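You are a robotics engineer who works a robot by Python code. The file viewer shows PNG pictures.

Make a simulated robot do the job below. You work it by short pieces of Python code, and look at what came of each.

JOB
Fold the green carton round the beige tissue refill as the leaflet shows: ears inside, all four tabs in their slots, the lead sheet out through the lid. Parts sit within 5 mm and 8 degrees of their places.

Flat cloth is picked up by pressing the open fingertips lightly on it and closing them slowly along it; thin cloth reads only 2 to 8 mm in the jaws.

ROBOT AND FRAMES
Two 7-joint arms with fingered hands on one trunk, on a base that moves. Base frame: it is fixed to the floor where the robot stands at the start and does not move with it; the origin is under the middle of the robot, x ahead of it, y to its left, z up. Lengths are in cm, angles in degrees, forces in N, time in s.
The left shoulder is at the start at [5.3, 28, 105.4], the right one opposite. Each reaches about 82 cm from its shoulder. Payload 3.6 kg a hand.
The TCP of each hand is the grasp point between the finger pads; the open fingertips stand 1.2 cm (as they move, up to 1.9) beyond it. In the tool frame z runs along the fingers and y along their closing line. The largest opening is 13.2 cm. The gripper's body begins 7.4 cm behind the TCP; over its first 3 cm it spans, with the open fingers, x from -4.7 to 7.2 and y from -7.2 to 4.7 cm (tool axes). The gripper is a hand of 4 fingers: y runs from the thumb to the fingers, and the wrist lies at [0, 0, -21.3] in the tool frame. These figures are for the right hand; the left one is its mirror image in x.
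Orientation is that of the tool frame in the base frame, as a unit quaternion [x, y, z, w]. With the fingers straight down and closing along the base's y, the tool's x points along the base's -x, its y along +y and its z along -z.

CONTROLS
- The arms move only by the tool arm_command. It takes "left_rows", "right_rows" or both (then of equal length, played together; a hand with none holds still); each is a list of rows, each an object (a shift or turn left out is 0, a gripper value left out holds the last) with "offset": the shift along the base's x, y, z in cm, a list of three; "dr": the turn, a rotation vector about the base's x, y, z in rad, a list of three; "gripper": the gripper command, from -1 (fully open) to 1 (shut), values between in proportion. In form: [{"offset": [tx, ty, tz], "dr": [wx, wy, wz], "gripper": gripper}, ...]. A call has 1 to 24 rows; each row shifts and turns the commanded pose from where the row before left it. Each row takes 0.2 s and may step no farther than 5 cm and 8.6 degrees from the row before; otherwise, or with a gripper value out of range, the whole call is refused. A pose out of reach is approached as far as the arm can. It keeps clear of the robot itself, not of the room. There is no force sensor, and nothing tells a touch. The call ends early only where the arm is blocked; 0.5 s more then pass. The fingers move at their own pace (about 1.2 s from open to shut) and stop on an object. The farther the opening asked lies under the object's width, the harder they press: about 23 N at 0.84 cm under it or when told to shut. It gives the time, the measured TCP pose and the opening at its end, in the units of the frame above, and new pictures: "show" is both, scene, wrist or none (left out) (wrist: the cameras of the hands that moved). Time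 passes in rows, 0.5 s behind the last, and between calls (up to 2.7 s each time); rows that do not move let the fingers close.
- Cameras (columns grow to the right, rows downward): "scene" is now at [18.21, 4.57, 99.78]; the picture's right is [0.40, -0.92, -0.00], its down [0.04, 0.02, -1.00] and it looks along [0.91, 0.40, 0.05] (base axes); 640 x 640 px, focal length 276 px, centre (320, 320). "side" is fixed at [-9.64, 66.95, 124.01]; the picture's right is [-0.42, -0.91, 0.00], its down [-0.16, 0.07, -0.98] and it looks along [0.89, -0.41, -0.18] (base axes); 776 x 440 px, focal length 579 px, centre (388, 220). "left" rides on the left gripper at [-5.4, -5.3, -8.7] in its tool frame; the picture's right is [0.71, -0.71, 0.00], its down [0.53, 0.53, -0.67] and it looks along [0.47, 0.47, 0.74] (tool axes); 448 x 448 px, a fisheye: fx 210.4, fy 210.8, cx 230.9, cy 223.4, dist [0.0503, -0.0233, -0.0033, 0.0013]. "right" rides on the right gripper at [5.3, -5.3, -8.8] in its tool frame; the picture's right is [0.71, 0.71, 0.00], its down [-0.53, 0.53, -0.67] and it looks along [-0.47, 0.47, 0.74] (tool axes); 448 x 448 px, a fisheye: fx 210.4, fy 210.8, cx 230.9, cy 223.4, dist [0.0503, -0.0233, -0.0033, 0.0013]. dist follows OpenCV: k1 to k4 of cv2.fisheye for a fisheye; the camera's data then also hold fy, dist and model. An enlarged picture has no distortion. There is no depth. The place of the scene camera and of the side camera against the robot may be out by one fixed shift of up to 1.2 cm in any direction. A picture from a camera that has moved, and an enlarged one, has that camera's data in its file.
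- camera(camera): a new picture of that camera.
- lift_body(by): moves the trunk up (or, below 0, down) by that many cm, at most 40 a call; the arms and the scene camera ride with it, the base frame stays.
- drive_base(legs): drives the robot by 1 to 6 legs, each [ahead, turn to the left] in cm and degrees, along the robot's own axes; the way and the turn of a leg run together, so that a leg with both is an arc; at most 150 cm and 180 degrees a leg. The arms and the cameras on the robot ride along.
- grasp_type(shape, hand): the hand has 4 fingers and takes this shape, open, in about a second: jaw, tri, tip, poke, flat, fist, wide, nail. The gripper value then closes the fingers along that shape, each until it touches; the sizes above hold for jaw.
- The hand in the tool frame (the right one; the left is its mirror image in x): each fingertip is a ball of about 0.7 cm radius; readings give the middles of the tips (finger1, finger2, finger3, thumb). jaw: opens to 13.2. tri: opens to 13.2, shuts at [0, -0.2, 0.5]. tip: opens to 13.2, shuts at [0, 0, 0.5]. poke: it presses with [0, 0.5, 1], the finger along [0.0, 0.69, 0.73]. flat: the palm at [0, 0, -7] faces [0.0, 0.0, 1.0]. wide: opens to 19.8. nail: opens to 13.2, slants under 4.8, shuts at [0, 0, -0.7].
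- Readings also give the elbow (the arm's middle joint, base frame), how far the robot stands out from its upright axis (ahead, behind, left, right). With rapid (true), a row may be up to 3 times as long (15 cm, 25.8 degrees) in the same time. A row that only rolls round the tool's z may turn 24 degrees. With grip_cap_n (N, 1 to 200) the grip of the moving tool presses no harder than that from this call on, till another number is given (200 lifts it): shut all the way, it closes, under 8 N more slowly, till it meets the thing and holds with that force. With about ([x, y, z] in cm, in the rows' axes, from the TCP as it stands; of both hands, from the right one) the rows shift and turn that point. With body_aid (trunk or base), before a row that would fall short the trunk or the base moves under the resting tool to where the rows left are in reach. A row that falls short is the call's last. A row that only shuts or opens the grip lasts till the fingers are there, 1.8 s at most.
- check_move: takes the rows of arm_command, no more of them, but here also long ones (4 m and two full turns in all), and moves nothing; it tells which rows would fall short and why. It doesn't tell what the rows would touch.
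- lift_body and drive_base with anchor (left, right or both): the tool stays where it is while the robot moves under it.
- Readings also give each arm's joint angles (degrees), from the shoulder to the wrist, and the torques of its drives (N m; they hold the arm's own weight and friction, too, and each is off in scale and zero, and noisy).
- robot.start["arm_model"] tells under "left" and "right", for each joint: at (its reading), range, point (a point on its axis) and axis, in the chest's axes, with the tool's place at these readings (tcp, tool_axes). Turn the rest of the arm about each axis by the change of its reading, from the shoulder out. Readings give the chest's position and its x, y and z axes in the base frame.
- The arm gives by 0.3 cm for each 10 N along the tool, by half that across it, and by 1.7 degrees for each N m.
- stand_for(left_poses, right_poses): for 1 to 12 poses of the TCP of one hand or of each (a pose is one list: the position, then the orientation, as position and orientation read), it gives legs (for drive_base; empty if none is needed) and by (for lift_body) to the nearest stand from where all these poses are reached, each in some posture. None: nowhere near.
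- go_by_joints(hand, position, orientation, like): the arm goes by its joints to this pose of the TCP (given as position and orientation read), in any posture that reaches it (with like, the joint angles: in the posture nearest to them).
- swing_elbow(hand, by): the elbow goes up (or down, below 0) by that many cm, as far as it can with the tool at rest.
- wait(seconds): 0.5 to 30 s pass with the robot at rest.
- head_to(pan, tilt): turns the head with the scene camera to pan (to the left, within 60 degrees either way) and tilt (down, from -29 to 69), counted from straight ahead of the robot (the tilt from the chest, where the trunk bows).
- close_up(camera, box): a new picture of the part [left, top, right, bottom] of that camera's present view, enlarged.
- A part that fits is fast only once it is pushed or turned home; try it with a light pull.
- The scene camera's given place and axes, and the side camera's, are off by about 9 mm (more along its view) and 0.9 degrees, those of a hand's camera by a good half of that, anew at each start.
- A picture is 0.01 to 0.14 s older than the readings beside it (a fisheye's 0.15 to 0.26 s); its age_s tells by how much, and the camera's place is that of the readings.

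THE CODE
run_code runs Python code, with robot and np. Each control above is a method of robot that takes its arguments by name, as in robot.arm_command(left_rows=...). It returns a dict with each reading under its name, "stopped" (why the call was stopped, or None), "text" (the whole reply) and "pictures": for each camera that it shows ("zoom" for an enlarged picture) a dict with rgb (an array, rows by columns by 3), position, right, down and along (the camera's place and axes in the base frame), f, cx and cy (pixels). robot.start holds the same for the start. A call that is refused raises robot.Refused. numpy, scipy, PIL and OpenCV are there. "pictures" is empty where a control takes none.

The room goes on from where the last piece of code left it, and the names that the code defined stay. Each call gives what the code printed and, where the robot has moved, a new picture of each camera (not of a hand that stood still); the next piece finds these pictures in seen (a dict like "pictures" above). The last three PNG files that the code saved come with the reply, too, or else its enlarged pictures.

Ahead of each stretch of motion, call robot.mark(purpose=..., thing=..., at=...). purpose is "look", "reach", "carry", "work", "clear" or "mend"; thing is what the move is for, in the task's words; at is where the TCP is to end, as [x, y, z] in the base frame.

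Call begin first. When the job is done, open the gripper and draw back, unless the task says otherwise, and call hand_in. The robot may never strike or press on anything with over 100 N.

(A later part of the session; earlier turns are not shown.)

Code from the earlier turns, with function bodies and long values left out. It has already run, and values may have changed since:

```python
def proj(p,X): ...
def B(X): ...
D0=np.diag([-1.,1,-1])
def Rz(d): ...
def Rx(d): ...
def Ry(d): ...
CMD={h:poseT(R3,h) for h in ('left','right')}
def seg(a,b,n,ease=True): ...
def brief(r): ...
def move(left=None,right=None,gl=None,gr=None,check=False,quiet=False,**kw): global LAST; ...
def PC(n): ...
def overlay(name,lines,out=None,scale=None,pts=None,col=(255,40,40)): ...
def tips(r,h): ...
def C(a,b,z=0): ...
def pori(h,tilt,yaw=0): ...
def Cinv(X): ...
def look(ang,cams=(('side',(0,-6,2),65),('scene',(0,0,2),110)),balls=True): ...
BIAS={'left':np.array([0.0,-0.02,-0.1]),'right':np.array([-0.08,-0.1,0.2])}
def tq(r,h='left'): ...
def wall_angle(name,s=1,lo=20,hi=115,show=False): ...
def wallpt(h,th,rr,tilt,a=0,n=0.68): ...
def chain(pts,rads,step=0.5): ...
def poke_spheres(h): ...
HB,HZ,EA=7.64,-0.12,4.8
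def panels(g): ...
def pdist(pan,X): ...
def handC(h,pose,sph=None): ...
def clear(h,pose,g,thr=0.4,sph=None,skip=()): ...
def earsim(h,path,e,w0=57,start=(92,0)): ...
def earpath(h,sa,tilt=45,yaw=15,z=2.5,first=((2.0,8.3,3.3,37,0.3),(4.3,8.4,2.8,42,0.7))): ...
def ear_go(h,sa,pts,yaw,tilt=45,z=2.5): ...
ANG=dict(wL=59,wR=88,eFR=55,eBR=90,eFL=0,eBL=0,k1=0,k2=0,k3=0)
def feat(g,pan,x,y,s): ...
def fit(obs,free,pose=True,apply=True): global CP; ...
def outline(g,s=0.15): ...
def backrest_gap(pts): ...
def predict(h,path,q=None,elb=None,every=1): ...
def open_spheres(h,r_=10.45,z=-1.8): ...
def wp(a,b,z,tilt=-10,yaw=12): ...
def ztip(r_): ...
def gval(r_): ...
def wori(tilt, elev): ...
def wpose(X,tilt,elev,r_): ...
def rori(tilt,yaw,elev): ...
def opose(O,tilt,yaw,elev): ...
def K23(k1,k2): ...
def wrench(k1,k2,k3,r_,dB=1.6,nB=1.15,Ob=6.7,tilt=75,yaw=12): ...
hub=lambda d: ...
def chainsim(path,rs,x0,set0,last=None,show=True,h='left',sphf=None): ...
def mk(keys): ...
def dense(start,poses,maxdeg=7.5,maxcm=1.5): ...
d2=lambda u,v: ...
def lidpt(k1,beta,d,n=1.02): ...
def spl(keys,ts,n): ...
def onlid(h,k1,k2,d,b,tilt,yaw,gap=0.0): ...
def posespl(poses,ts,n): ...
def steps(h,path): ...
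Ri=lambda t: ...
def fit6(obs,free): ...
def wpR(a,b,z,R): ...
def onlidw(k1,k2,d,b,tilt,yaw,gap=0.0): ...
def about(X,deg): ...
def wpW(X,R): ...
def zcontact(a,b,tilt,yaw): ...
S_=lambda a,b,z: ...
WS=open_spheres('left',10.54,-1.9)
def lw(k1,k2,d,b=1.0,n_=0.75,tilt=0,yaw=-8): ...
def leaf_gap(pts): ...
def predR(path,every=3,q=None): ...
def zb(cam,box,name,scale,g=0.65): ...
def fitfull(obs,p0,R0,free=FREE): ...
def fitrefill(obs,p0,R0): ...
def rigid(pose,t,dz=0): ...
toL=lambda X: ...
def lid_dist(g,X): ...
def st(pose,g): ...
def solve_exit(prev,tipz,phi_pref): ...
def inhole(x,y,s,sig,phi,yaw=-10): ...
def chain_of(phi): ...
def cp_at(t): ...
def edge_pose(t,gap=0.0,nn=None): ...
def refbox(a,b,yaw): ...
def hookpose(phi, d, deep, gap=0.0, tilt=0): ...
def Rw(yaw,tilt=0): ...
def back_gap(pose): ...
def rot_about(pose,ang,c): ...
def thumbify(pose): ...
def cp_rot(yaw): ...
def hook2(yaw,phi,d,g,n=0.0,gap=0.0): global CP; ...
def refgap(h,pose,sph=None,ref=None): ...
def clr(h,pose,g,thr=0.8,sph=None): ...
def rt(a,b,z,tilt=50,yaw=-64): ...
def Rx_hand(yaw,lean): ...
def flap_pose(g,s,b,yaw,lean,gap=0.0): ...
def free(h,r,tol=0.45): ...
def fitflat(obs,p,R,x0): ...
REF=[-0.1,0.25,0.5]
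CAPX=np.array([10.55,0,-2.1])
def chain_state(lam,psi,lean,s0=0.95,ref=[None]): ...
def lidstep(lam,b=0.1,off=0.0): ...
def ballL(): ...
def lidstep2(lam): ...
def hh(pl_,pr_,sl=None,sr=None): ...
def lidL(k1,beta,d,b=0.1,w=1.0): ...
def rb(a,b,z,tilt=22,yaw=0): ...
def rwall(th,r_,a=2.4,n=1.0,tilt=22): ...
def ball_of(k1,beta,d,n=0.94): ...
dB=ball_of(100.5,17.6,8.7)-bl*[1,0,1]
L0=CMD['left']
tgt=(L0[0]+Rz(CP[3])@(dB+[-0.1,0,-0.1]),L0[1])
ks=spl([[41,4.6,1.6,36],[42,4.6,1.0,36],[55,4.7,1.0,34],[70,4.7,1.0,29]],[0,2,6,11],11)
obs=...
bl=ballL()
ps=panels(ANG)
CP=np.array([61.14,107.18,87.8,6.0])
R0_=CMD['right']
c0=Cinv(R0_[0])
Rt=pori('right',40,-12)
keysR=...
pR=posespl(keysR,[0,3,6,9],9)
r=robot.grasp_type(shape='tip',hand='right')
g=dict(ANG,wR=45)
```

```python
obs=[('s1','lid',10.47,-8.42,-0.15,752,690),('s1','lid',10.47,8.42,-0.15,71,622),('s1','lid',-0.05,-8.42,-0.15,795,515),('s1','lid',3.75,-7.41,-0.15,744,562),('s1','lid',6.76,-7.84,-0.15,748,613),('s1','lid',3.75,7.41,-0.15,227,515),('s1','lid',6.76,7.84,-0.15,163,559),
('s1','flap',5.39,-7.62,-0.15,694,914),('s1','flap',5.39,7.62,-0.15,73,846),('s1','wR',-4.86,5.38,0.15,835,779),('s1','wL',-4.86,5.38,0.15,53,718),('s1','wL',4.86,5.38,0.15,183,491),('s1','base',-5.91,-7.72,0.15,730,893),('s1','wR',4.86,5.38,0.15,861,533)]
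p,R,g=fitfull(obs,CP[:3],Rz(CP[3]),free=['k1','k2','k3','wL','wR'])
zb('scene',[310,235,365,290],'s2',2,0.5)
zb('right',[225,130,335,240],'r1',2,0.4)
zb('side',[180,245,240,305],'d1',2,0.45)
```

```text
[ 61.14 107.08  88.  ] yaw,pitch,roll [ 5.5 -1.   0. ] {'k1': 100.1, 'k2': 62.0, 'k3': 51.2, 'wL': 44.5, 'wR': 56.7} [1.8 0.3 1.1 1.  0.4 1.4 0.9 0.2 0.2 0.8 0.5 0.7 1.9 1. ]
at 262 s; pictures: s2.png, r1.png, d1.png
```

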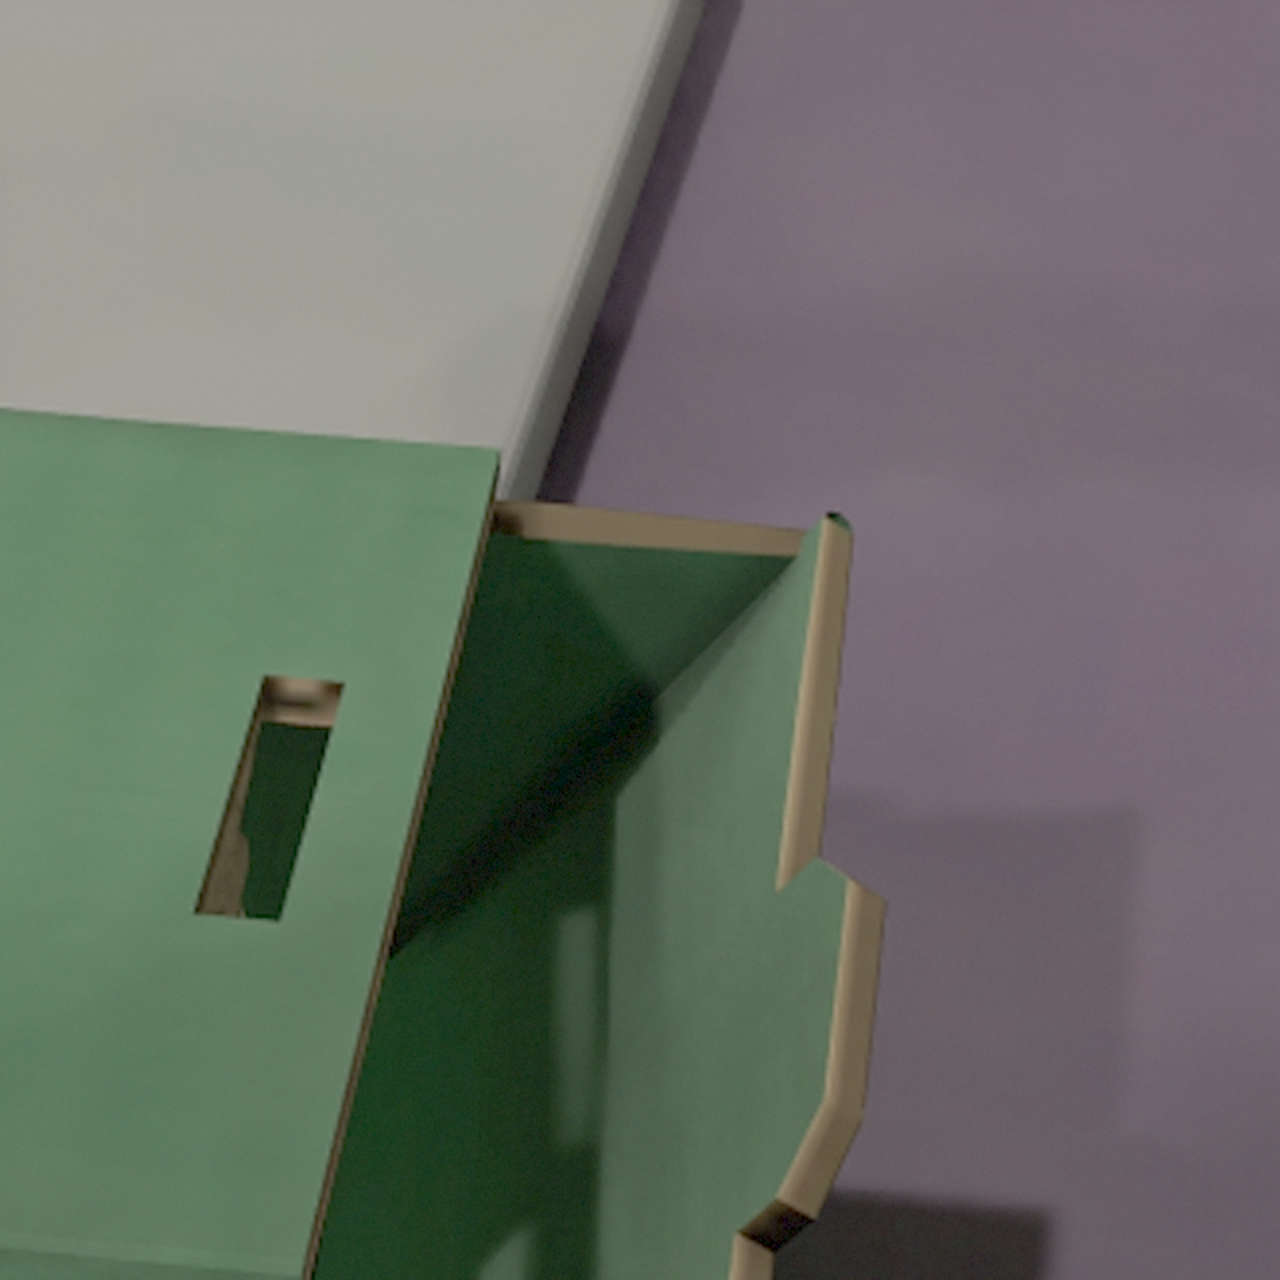

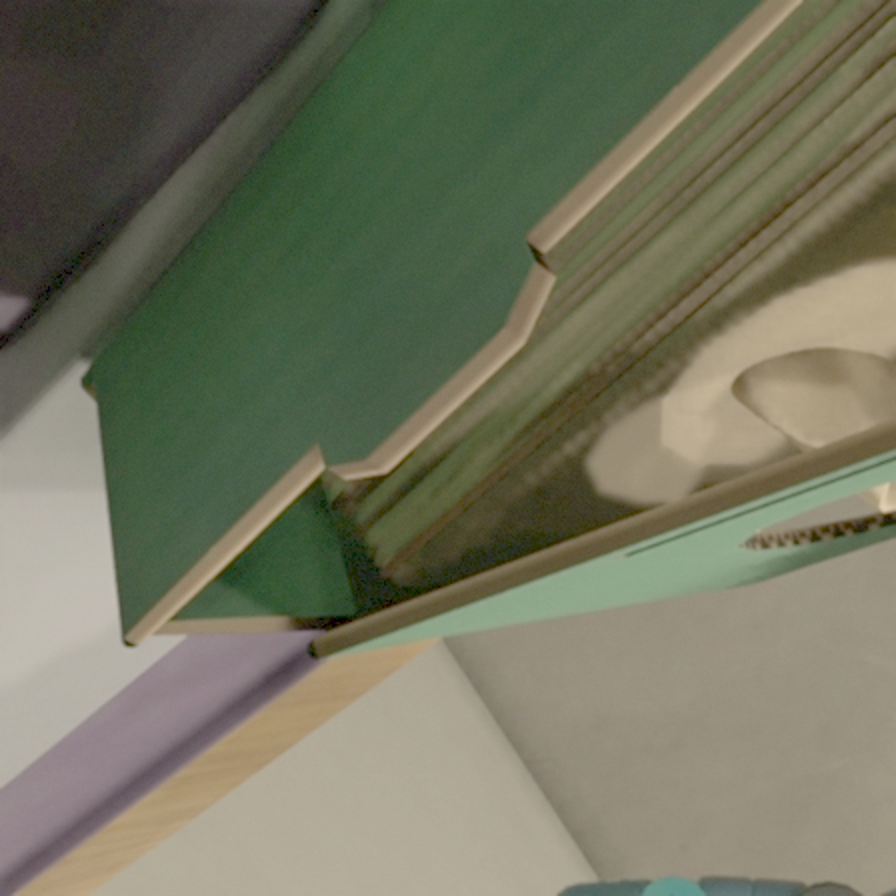

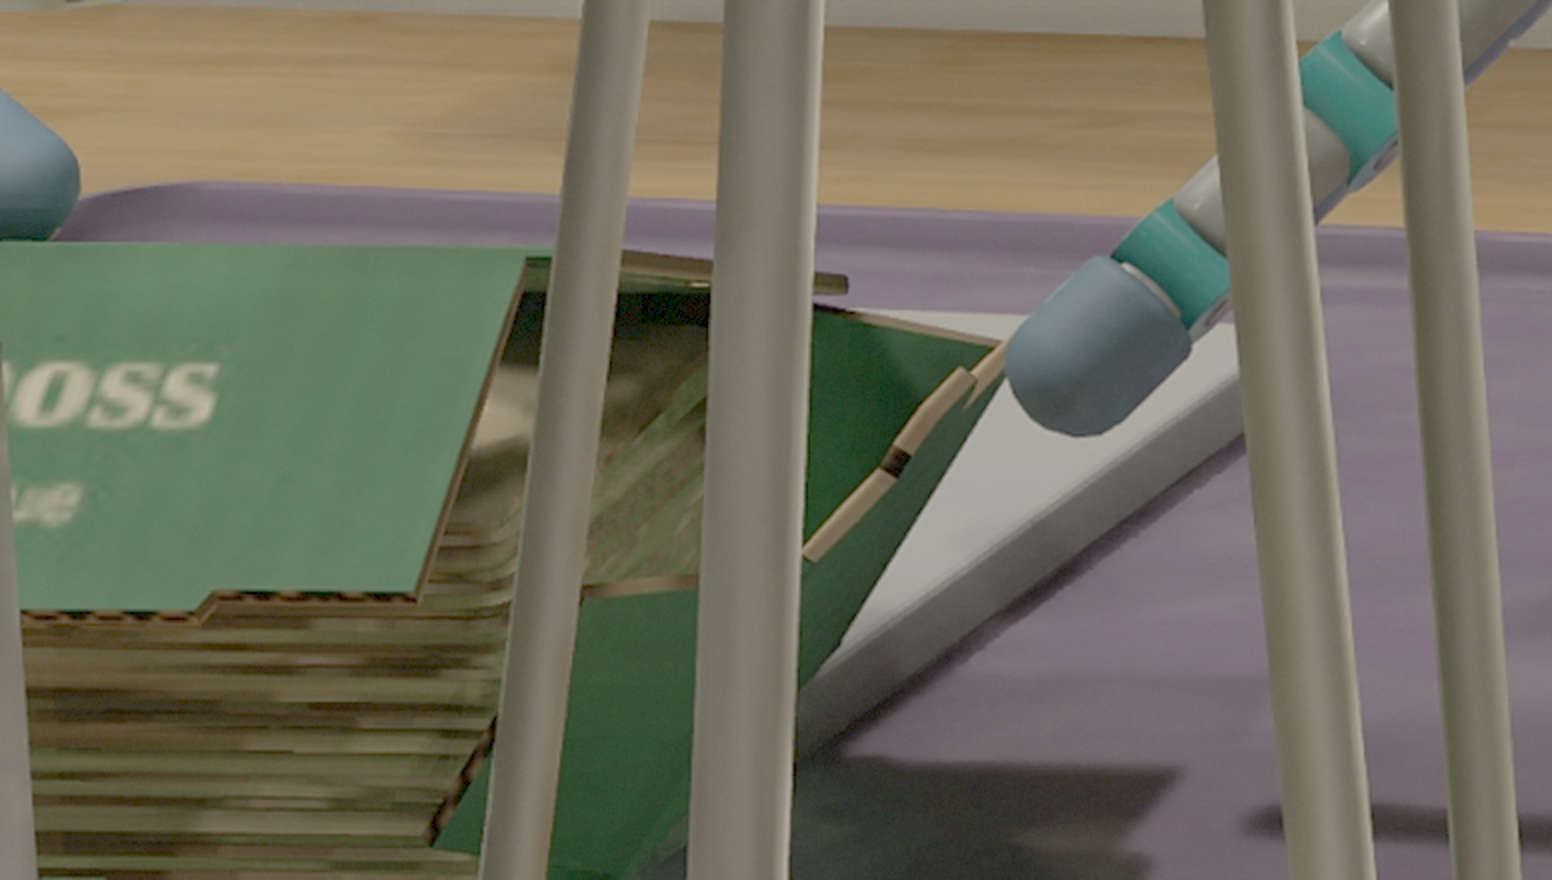

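```python
ANG.update(g); CP=np.array([61.17,107.1,87.8,5.6])
obsR=[('r1','wR',4.86,5.38,-0.15,127,640),('r1','wR',1.43,5.38,-0.15,318,446),('r1','wR',-1.43,5.38,-0.15,527,238),('r1','wR',-0.92,6.2,-0.15,507,327),('r1','wR',0.92,6.2,-0.15,365,461),('r1','wR',4.86,0,-0.15,92,365),('r1','lid',-0.05,-8.42,-0.15,315,659),('r1','lid',-0.05,-8.42,0.15,310,644),('r1','lid',3.75,-7.63,-0.15,626,555),('r1','eBR',3.0,4.5,0.15,357,614)]
pr_,Rr_,g2=fitfull(obsR,CP[:3],Rz(CP[3]),free=['eBR'])
pc=PC('r1')
def pj(X): return (proj(pc,B(pr_+Rr_@np.array(X,float)))+0.5)*2-0.5
for a_ in (3.6,3.8,4.0,4.2):
    for b_ in (-6.5,-6.9): print(a_,b_,pj([a_,b_,4.77]),pj([a_,b_,3.0]))
ps=panels(g2); 
for y in (4.5,3.5,2.5,0.58): X=feat(g2,'eBR',3.0,y,0.15); print(y,X,pj(X))
Xc=feat(g2,'eBR',3.0,4.5,-0.15); print('corner',Xc,'to lid',(Xc-ps['lid'][0])@ps['lid'][1],'to back',(Xc-ps['back'][0])@ps['back'][1])
```

```text
[ 61.08 106.97  87.82] yaw,pitch,roll [ 6.6 -2.2 -1.4] {'eBR': 108.2} [0.5 1.  1.9 0.6 2.  1.6 3.6 2.2 2.4 2.8]
3.6 -6.5 [399.95 576.3 ] [326.33 474.11]
3.6 -6.9 [384.88 578.85] [310.55 475.13]
3.8 -6.5 [389.53 585.59] [316.6  483.82]
3.8 -6.9 [374.4  588.26] [300.78 484.97]
4.0 -6.5 [379.23 594.76] [306.98 493.42]
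4.0 -6.9 [364.05 597.55] [291.13 494.69]
4.2 -6.5 [369.06 603.82] [297.49 502.89]
4.2 -6.9 [353.83 606.72] [281.6  504.29]
4.5 [ 3.72 -7.77  5.18] [362.29 615.9 ]
3.5 [ 3.72 -7.22  4.34] [348.02 560.91]
2.5 [ 3.72 -6.67  3.51] [334.63 509.3 ]
0.58 [ 3.72 -5.62  1.9 ] [311.08 418.57]
corner [ 4.   -7.69  5.23] to lid [ 0.2  -7.69  0.13] to back [ 5.48 -7.69  0.24]
at 262 s; pictures: none, as the robot has not moved
```

```python
ANG.update(eBR=108,eBL=100,wR=56.7,wL=44.5,k1=100,k2=62,k3=51); REF=[-0.45,0.15,-2]
def tip_spheres(r_):
    S,N=open_spheres('right',r_,0.5); S2,N2=open_spheres('right',9.3,-0.62)
    m=np.isin(N,['f2','th','palm','cam']); m2=np.isin(N2,['fx+','fx-'])
    return np.concatenate([S[m],S2[m2]]),np.concatenate([N[m],N2[m2]])
RP=2.85; TS=tip_spheres(RP)
def pinch(Bp,aA,zA,lean=0,r_=None):
    r_=r_ or RP; Bp=np.array(Bp,float); db=np.sqrt((2*r_)**2-(aA-Bp[0])**2-(zA-Bp[2])**2); A=np.array([aA,Bp[1]+db,zA])
    y=(A-Bp)/(2*r_); z=np.array([0,0,-1.]); z=z-(z@y)*y; z/=np.linalg.norm(z); R=np.c_[np.cross(y,z),y,z]@Ry(lean); R=Rz(CP[3])@R
    return (C(*((A+Bp)/2))-R@[0,0,0.5]-BIAS['right'],R),A
def wallB(th,r_,a,n=0.9,s=-1):
    t=np.radians(th); return np.array([a,s*(HB+r_*np.cos(t)+n*np.sin(t)),HZ+r_*np.sin(t)-n*np.cos(t)])
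cases=[(wallB(56.7,4.3,3.8),2.2,6.95,dict(ANG)),(wallB(75,4.2,3.9),2.3,7.15,dict(ANG,wR=75,k1=96,k2=64,eBR=100)),(wallB(90,3.9,4.0),2.3,7.15,dict(ANG,wR=90,k1=91,k2=72.5,eBR=90)),(wallB(90,3.2,4.0),2.3,6.3,dict(ANG,wR=90,k1=90,k2=90,eBR=90))]
for lean in (-10,0,10):
    print('lean',lean)
    for Bp,aA,zA,g in cases:
        ps,A=pinch(Bp,aA,zA,lean); X,rad,N=handC('right',ps,TS); w=ps[0]+ps[1]@[0,0,-21.3]
        print('  ',Bp,A,'x+',X[N=='fx+'][-1],clr('right',ps,g,0.9,TS),'wrist',w,round(np.linalg.norm(w-[25,63.8,135]),1))
```

```text
lean -10
   [  3.8  -10.75   2.98] [ 2.2  -6.99  6.95] x+ [ -5.82 -12.37   4.73] {'th-wR': 0.05, 'th-eBR': 0.44, 'f2-lid': 0.06} wrist [ 68.81  83.75 107.97] 55.2
   [ 3.9 -9.6  3.7] [ 2.3  -5.35  7.15] x+ [ -5.85 -10.63   5.16] {'th-wR': 0.05, 'th-eBR': 0.4, 'f2-lid': 0.0} wrist [ 67.28  86.77 110.13] 54.2
   [ 4.   -8.54  3.78] [ 2.3  -4.27  7.15] x+ [-5.73 -9.73  5.2 ] {'th-wR': 0.04, 'th-eBR': 0.35, 'th-back': 0.54, 'f2-lid': 0.01, 'th-lid': 0.86} wrist [ 67.34  88.14 110.38] 54.7
   [ 4.   -8.54  3.08] [ 2.3  -4.15  6.3 ] x+ [-5.76 -9.6   4.42] {'th-wR': 0.04, 'th-eBR': 0.36, 'th-back': 0.58, 'fx+-lid': 0.58, 'f2-lid': 0.05} wrist [ 66.96  88.68 110.01] 54.8
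lean 0
   [  3.8  -10.75   2.98] [ 2.2  -6.99  6.95] x+ [ -5.29 -13.39   5.91] {'th-wR': 0.05, 'th-eBR': 0.43, 'f2-lid': 0.07} wrist [ 72.25  85.36 108.21] 58.4
   [ 3.9 -9.6  3.7] [ 2.3  -5.35  7.15] x+ [ -5.41 -11.53   6.48] {'th-wR': 0.05, 'th-eBR': 0.39, 'f2-lid': 0.01} wrist [ 70.76  88.26 110.39] 57.4
   [ 4.   -8.54  3.78] [ 2.3  -4.27  7.15] x+ [ -5.29 -10.61   6.53] {'th-wR': 0.04, 'th-eBR': 0.35, 'th-back': 0.53, 'f2-lid': 0.02, 'th-lid': 0.83} wrist [ 70.79  89.7  110.65] 58.0
   [ 4.   -8.54  3.08] [ 2.3  -4.15  6.3 ] x+ [ -5.34 -10.44   5.78] {'th-wR': 0.04, 'th-eBR': 0.35, 'th-back': 0.58, 'f2-lid': 0.05} wrist [ 70.42  90.22 110.28] 58.1
lean 10
   [  3.8  -10.75   2.98] [ 2.2  -6.99  6.95] x+ [ -4.51 -14.28   7.07] {'th-wR': 0.04, 'th-eBR': 0.43, 'f2-lid': 0.07} wrist [ 75.46  87.37 107.97] 61.9
   [ 3.9 -9.6  3.7] [ 2.3  -5.35  7.15] x+ [ -4.72 -12.31   7.76] {'th-wR': 0.05, 'th-eBR': 0.38, 'f2-lid': 0.01} wrist [ 74.07  90.12 110.13] 61.0
   [ 4.   -8.54  3.78] [ 2.3  -4.27  7.15] x+ [ -4.59 -11.35   7.83] {'th-wR': 0.04, 'th-eBR': 0.34, 'th-back': 0.52, 'f2-lid': 0.02, 'th-lid': 0.8} wrist [ 74.07  91.61 110.38] 61.5
   [ 4.   -8.54  3.08] [ 2.3  -4.15  6.3 ] x+ [ -4.67 -11.15   7.11] {'th-wR': 0.04, 'th-eBR': 0.34, 'th-back': 0.57, 'f2-lid': 0.05} wrist [ 73.72  92.09 110.01] 61.6
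at 262 s; pictures: none, as the robot has not moved
```

```python
LEAN=-5
ps0,A0=pinch(wallB(56.7,4.4,3.7,n=1.25),2.25,7.25,LEAN); print(A0,clr('right',ps0,ANG,1.0,TS))
mid=(ps0[0]+Rz(CP[3])@[-0.3,-3.0,0.9],ps0[1])
pR=posespl([CMD['right'],mid,ps0],[0,7,11],11); gv=1-2*(2*RP-1.4)/13.2; print(gv,steps('right',pR))
gr=list(np.linspace(-1,gv,7)[1:])+[gv]*5
for p_,g_ in zip(pR,[-1]+gr):
    r_=(1-g_)/2*6.6+0.7; print(Cinv(p_[0]),round(r_,1),clr('right',p_,ANG,1.0,tip_spheres(r_)),hh(CMD['left'],p_,WS,tip_spheres(r_)))
predR(pR,every=5)
robot.mark(purpose='reach',thing='green carton: lid and right side wall',at=[float(x) for x in B(ps0[0])])
r=move(right=pR,gr=gr); print(r['right_fingertips'],[Cinv(t) for t in tips(r,'right')])
zb('scene',[280,190,420,330],'s1',2,0.55); overlay('s1',outline(ANG,-0.15),out='s1o',scale=2,pts=[(t,0.7) for t in tips(r,'right')])
zb('side',[160,225,280,325],'d1',2,0.5); overlay('d1',outline(ANG,-0.15),out='d1o',scale=2,pts=[(t,0.7) for t in tips(r,'right')])
```

```text
[ 2.25 -7.75  7.25] {'th-wR': 0.4, 'th-eBR': 0.78, 'f2-lid': 0.37}
0.3484848484848484 [0.9 7.5]
[  1.66 -15.83   6.92] 7.3 {} 10.1
[  1.91 -15.4    6.81] 6.6 {} 10.0
[  2.14 -14.93   6.69] 5.8 {} 10.0
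[  2.35 -14.42   6.56] 5.1 {} 10.1
[  2.52 -13.87   6.41] 4.3 {} 10.1
[  2.66 -13.28   6.25] 3.6 {} 10.1
[  2.75 -12.67   6.08] 2.9 {} 10.1
[  2.82 -12.01   5.89] 2.9 {} 9.5
[  2.89 -11.28   5.67] 2.9 {} 8.9
[  2.97 -10.49   5.43] 2.9 {'th-wR': 0.95, 'f2-lid': 0.59} 8.3
[ 3.05 -9.67  5.18] 2.9 {'th-wR': 0.4, 'th-eBR': 0.78, 'f2-lid': 0.37} 7.7
0 [  80.   28. -117.   79.   -9.   16.   85.] elbow [ 54.39  59.7  131.15] err 0.0 leaf 7.9
5 [  72.   17. -108.   47.  -13.   50.   65.] elbow [ 53.05  64.52 125.02] err 0.0 leaf 6.9
10 [  70.    7. -108.   34.  -12.   55.   65.] elbow [ 51.69  69.15 122.88] err 0.0 leaf 10.2
t 265.3 stopped None chest z 134.63
left [ 60.85 116.81  94.88] err [-0.01 -0.22  0.24] [0.02 0.04 0.18] w 19.67 elbow [ 48.1  137.66 133.58] j [75.6, 51.9, -105.7, 104.1, -109.9, 52.1, 59.9]
right [65.25 97.79 93.15] err [0.1  0.01 0.17] [-0.08  0.36 -0.17] w 4.22 elbow [ 51.93  68.77 123.2 ] j [69.2, 8.6, -103.8, 35.7, -17.4, 54.7, 67.3]
[[9.65, 0.06, -1.01], [0.02, 2.79, 0.47], [-9.79, -0.02, -1.04], [0.1, -2.87, 0.46]] [array([ -5.73, -13.58,   5.56]), array([ 2.33, -7.69,  7.2 ]), array([12.61, -7.2 ,  6.48]), array([  3.66, -11.05,   2.84])]
at 265 s; pictures: scene, right, side, s1o.png, d1.png, d1o.png
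```

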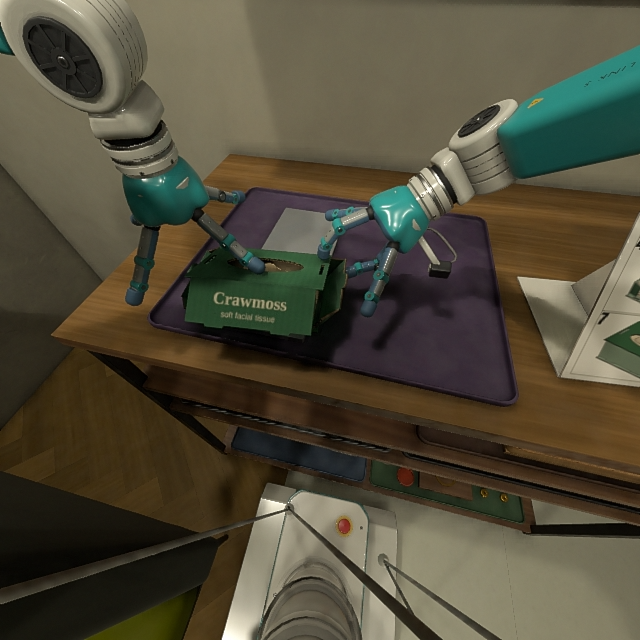

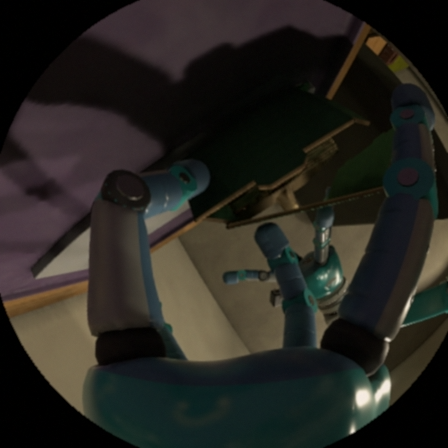

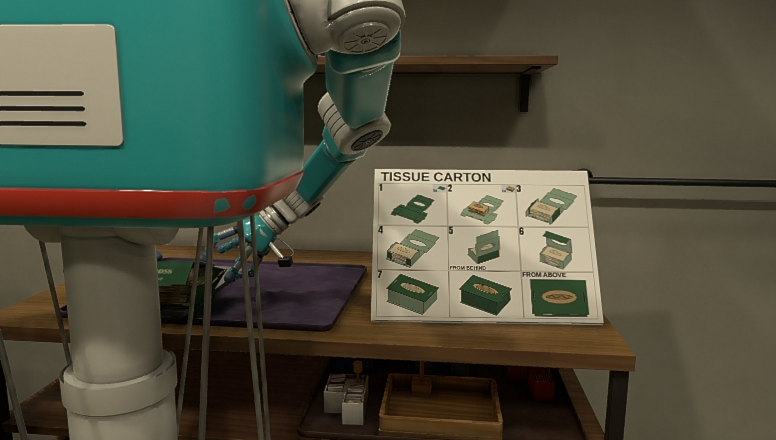

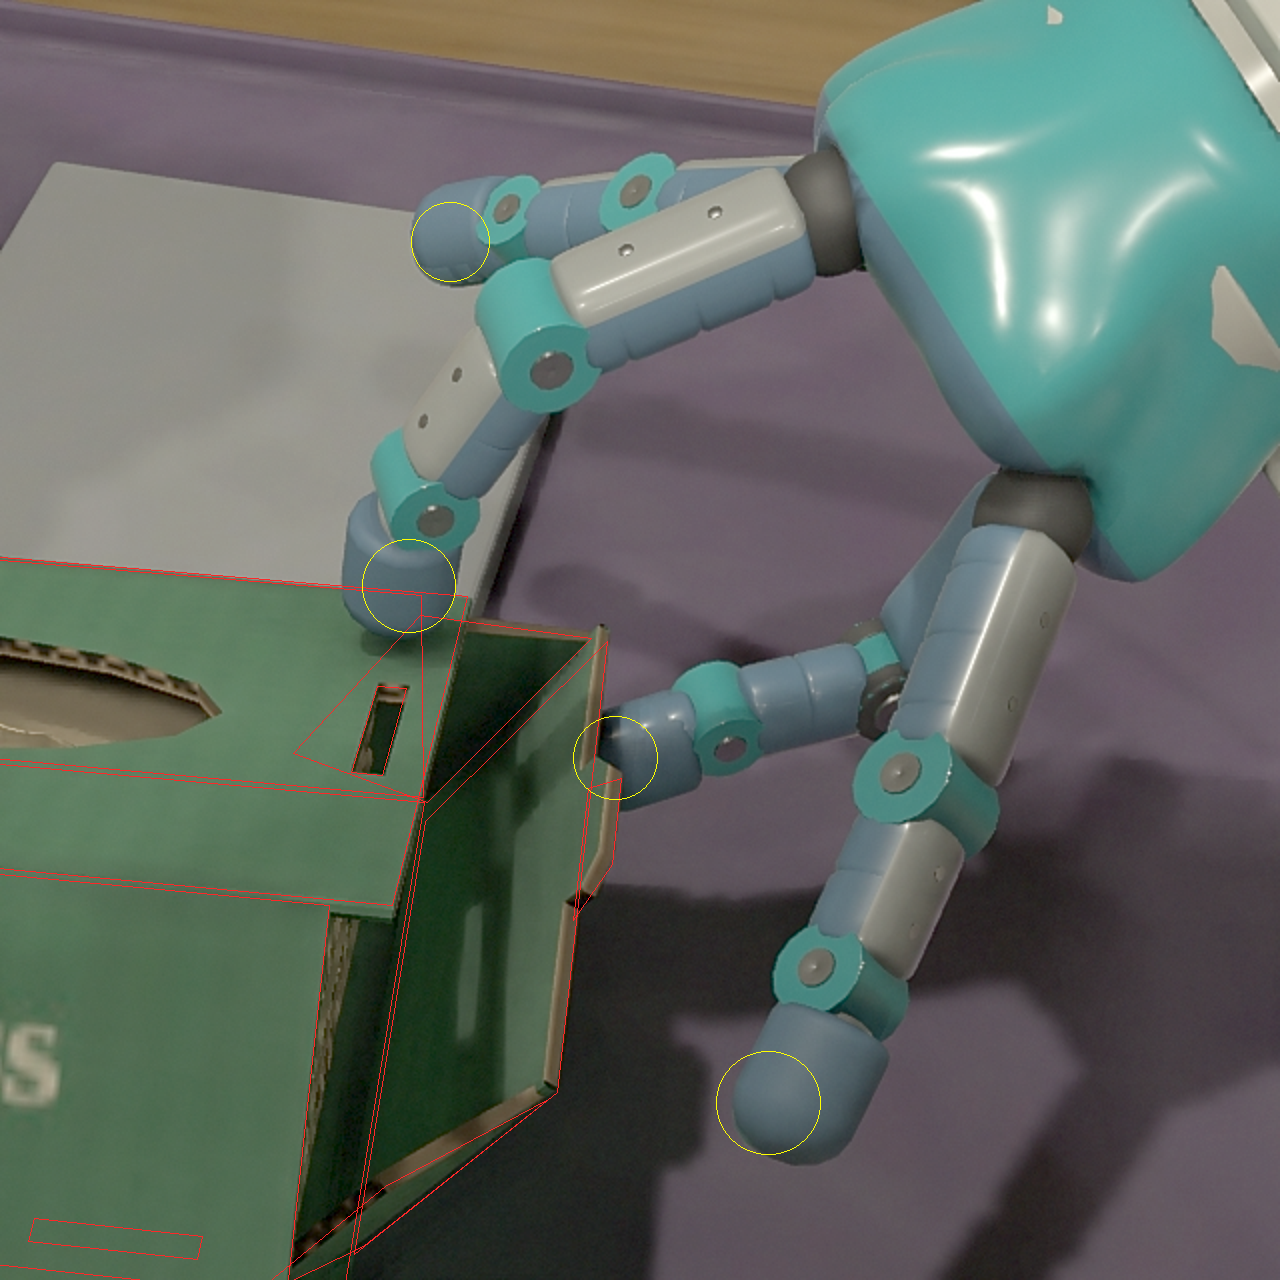

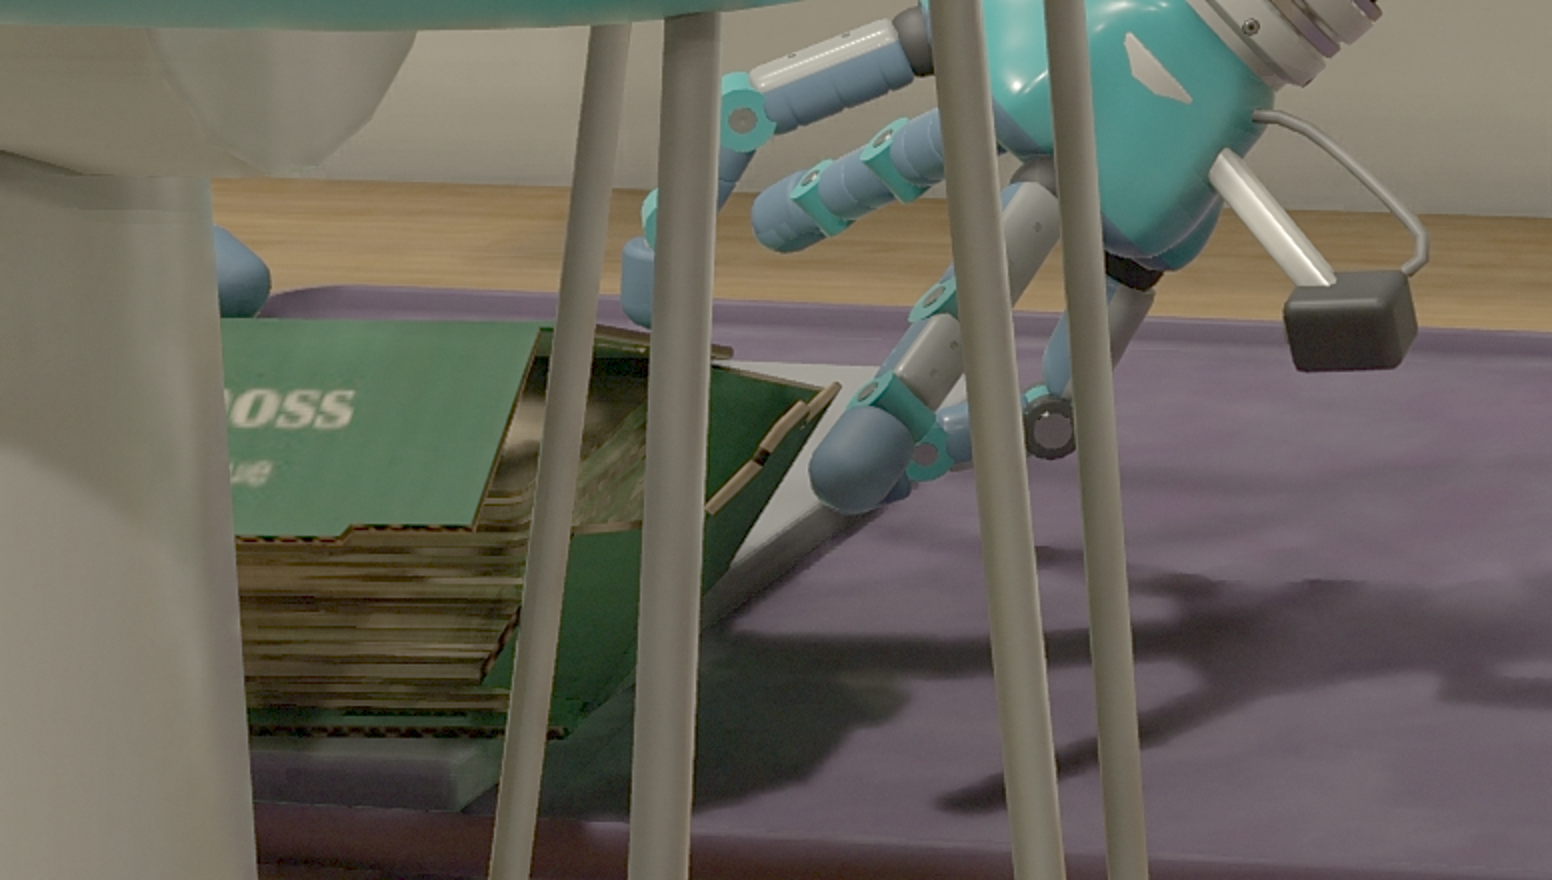

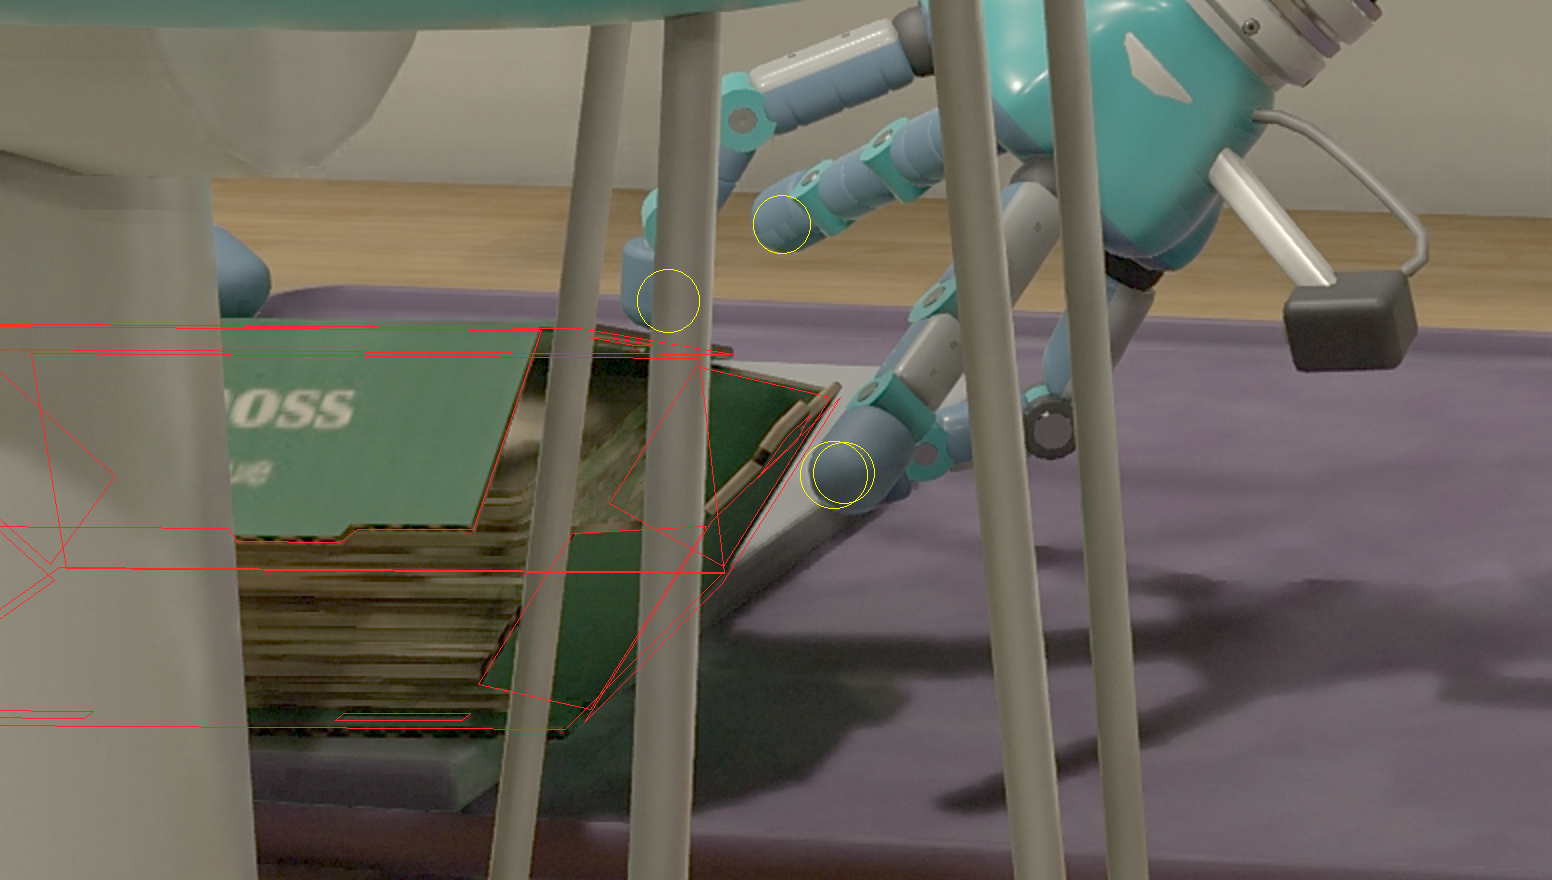

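```python
def lfinger(X,tilt=5,yaw=0,lean=0):
    R=Rz(CP[3])@Rx(-tilt)@Ry(lean)@Rz(yaw-90)@Rz(180)@D0
    return (C(*X)-R@CAPX-BIAS['left'],R)
ps1,A1=pinch(wallB(56.7,4.45,3.7,n=0.97),2.25,6.93,LEAN); print(A1)
bl=ballL(); L0=CMD['left']
keysL=[L0,(L0[0]+[0.1,0,0.35],L0[1]),(L0[0]+[0.4,0.6,1.9],L0[1]),lfinger([0.3,8.5,10.2],2,-12,-4),lfinger([3.0,13.9,6.6],4,-4,-1),lfinger([3.7,13.9,2.9],5),lfinger(wallB(44.5,4.4,3.7,n=1.55,s=1),5)]
pL=[L0]*2+posespl(keysL,[0,2,5,9,13,16,19],19); pR=seg(CMD['right'],ps1,3)
print(steps('left',pL),steps('right',pR))
for p_ in pL[4:]: print(Cinv(p_[0]+BIAS['left']+p_[1]@CAPX),clr('left',p_,ANG,0.9,WS),hh(p_,ps1,WS,TS))
predict('left',pL,every=5)
```

```text
[ 2.25 -6.96  6.93]
[2.8 2.9] [0.2 3.3]
[-3.12 -0.09  9.63] {'fx+-lid': 0.85} 7.2
[-3.    0.11 10.32] {} 7.4
[-2.85  0.4  10.66] {} 7.6
[-2.4   1.55 10.64] {} 8.3
[-1.56  3.8  10.56] {} 10.0
[-0.57  6.38 10.42] {} 12.2
[ 0.3  8.5 10.2] {} 14.1
[ 1.07 10.25  9.69] {} 15.6
[ 1.85 12.    8.81] {} 17.2
[ 2.54 13.36  7.72] {} 18.5
[ 3.  13.9  6.6] {} 19.1
[ 3.32 13.9   5.29] {} 19.2
[ 3.59 13.91  3.87] {} 19.3
[ 3.7 13.9  2.9] {'fx--tray': 1.64} 19.5
[ 3.7  13.59  2.39] {'fx--tray': 1.13} 19.3
[ 3.69 12.84  2.01] {'f2-tray': 1.67, 'fx--tray': 0.75, 'th-tray': 1.67} 18.7
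[ 3.7  11.86  1.86] {'fx+-wL': 0.5, 'f2-tray': 1.53, 'fx--tray': 0.6, 'th-tray': 1.53} 17.8
0 [  75.   52. -106.  103. -110.   52.   59.] elbow [ 47.93 137.33 133.43] err 0.0 gap 19.1
5 [  77.   54. -105.  105. -108.   53.   58.] elbow [ 47.72 137.76 134.51] err 0.0 gap 19.4
10 [  73.   63. -105.   99.  -98.   47.   46.] elbow [ 44.02 142.09 135.05] err 0.0 gap 19.4
15 [  64.   61. -103.   82.  -85.   44.   33.] elbow [ 43.13 142.42 131.06] err 0.0 gap 17.8
20 [  61.   55. -103.   77.  -85.   42.   36.] elbow [ 44.26 140.53 128.28] err 0.0 gap 16.8
at 265 s; pictures: none, as the robot has not moved
```

```python
robot.mark(purpose='reach',thing='green carton: left side wall',at=[float(x) for x in B(pL[-1][0])])
r=move(left=pL[:7],right=pR); print(r['right_fingertips'],[Cinv(t) for t in tips(r,'right')])
zb('scene',[170,190,390,410],'s1',2,0.55); overlay('s1',outline(ANG,-0.15),out='s1o',scale=2,pts=[(t,0.7) for t in tips(r,'right')])
zb('right',[160,70,400,310],'r1',2,0.42)
```

```text
t 267.1 stopped None chest z 134.64
left [ 61.16 117.54  96.62] err [-0.09 -0.09  0.08] [ 0.22 -0.1  -0.06] w 19.57 elbow [ 47.8  137.92 134.92] j [77.2, 53.9, -105.0, 105.6, -107.9, 53.3, 58.1]
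right [65.2  98.09 93.3 ] err [ 0.14 -0.21  0.34] [ 0.41  0.45 -0.31] w 4.3 elbow [ 52.94  68.02 125.95] j [74.5, 11.7, -109.0, 48.0, -19.9, 42.5, 76.8]
[[9.65, 0.06, -1.01], [0.04, 2.93, 0.52], [-9.79, -0.02, -1.04], [0.1, -2.87, 0.46]] [array([ -5.97, -12.73,   5.7 ]), array([ 2.29, -7.01,  7.13]), array([12.67, -7.29,  6.82]), array([  3.67, -11.05,   3.19])]
at 267 s; pictures: scene, right, left, side, s1.png, s1o.png, r1.png
```

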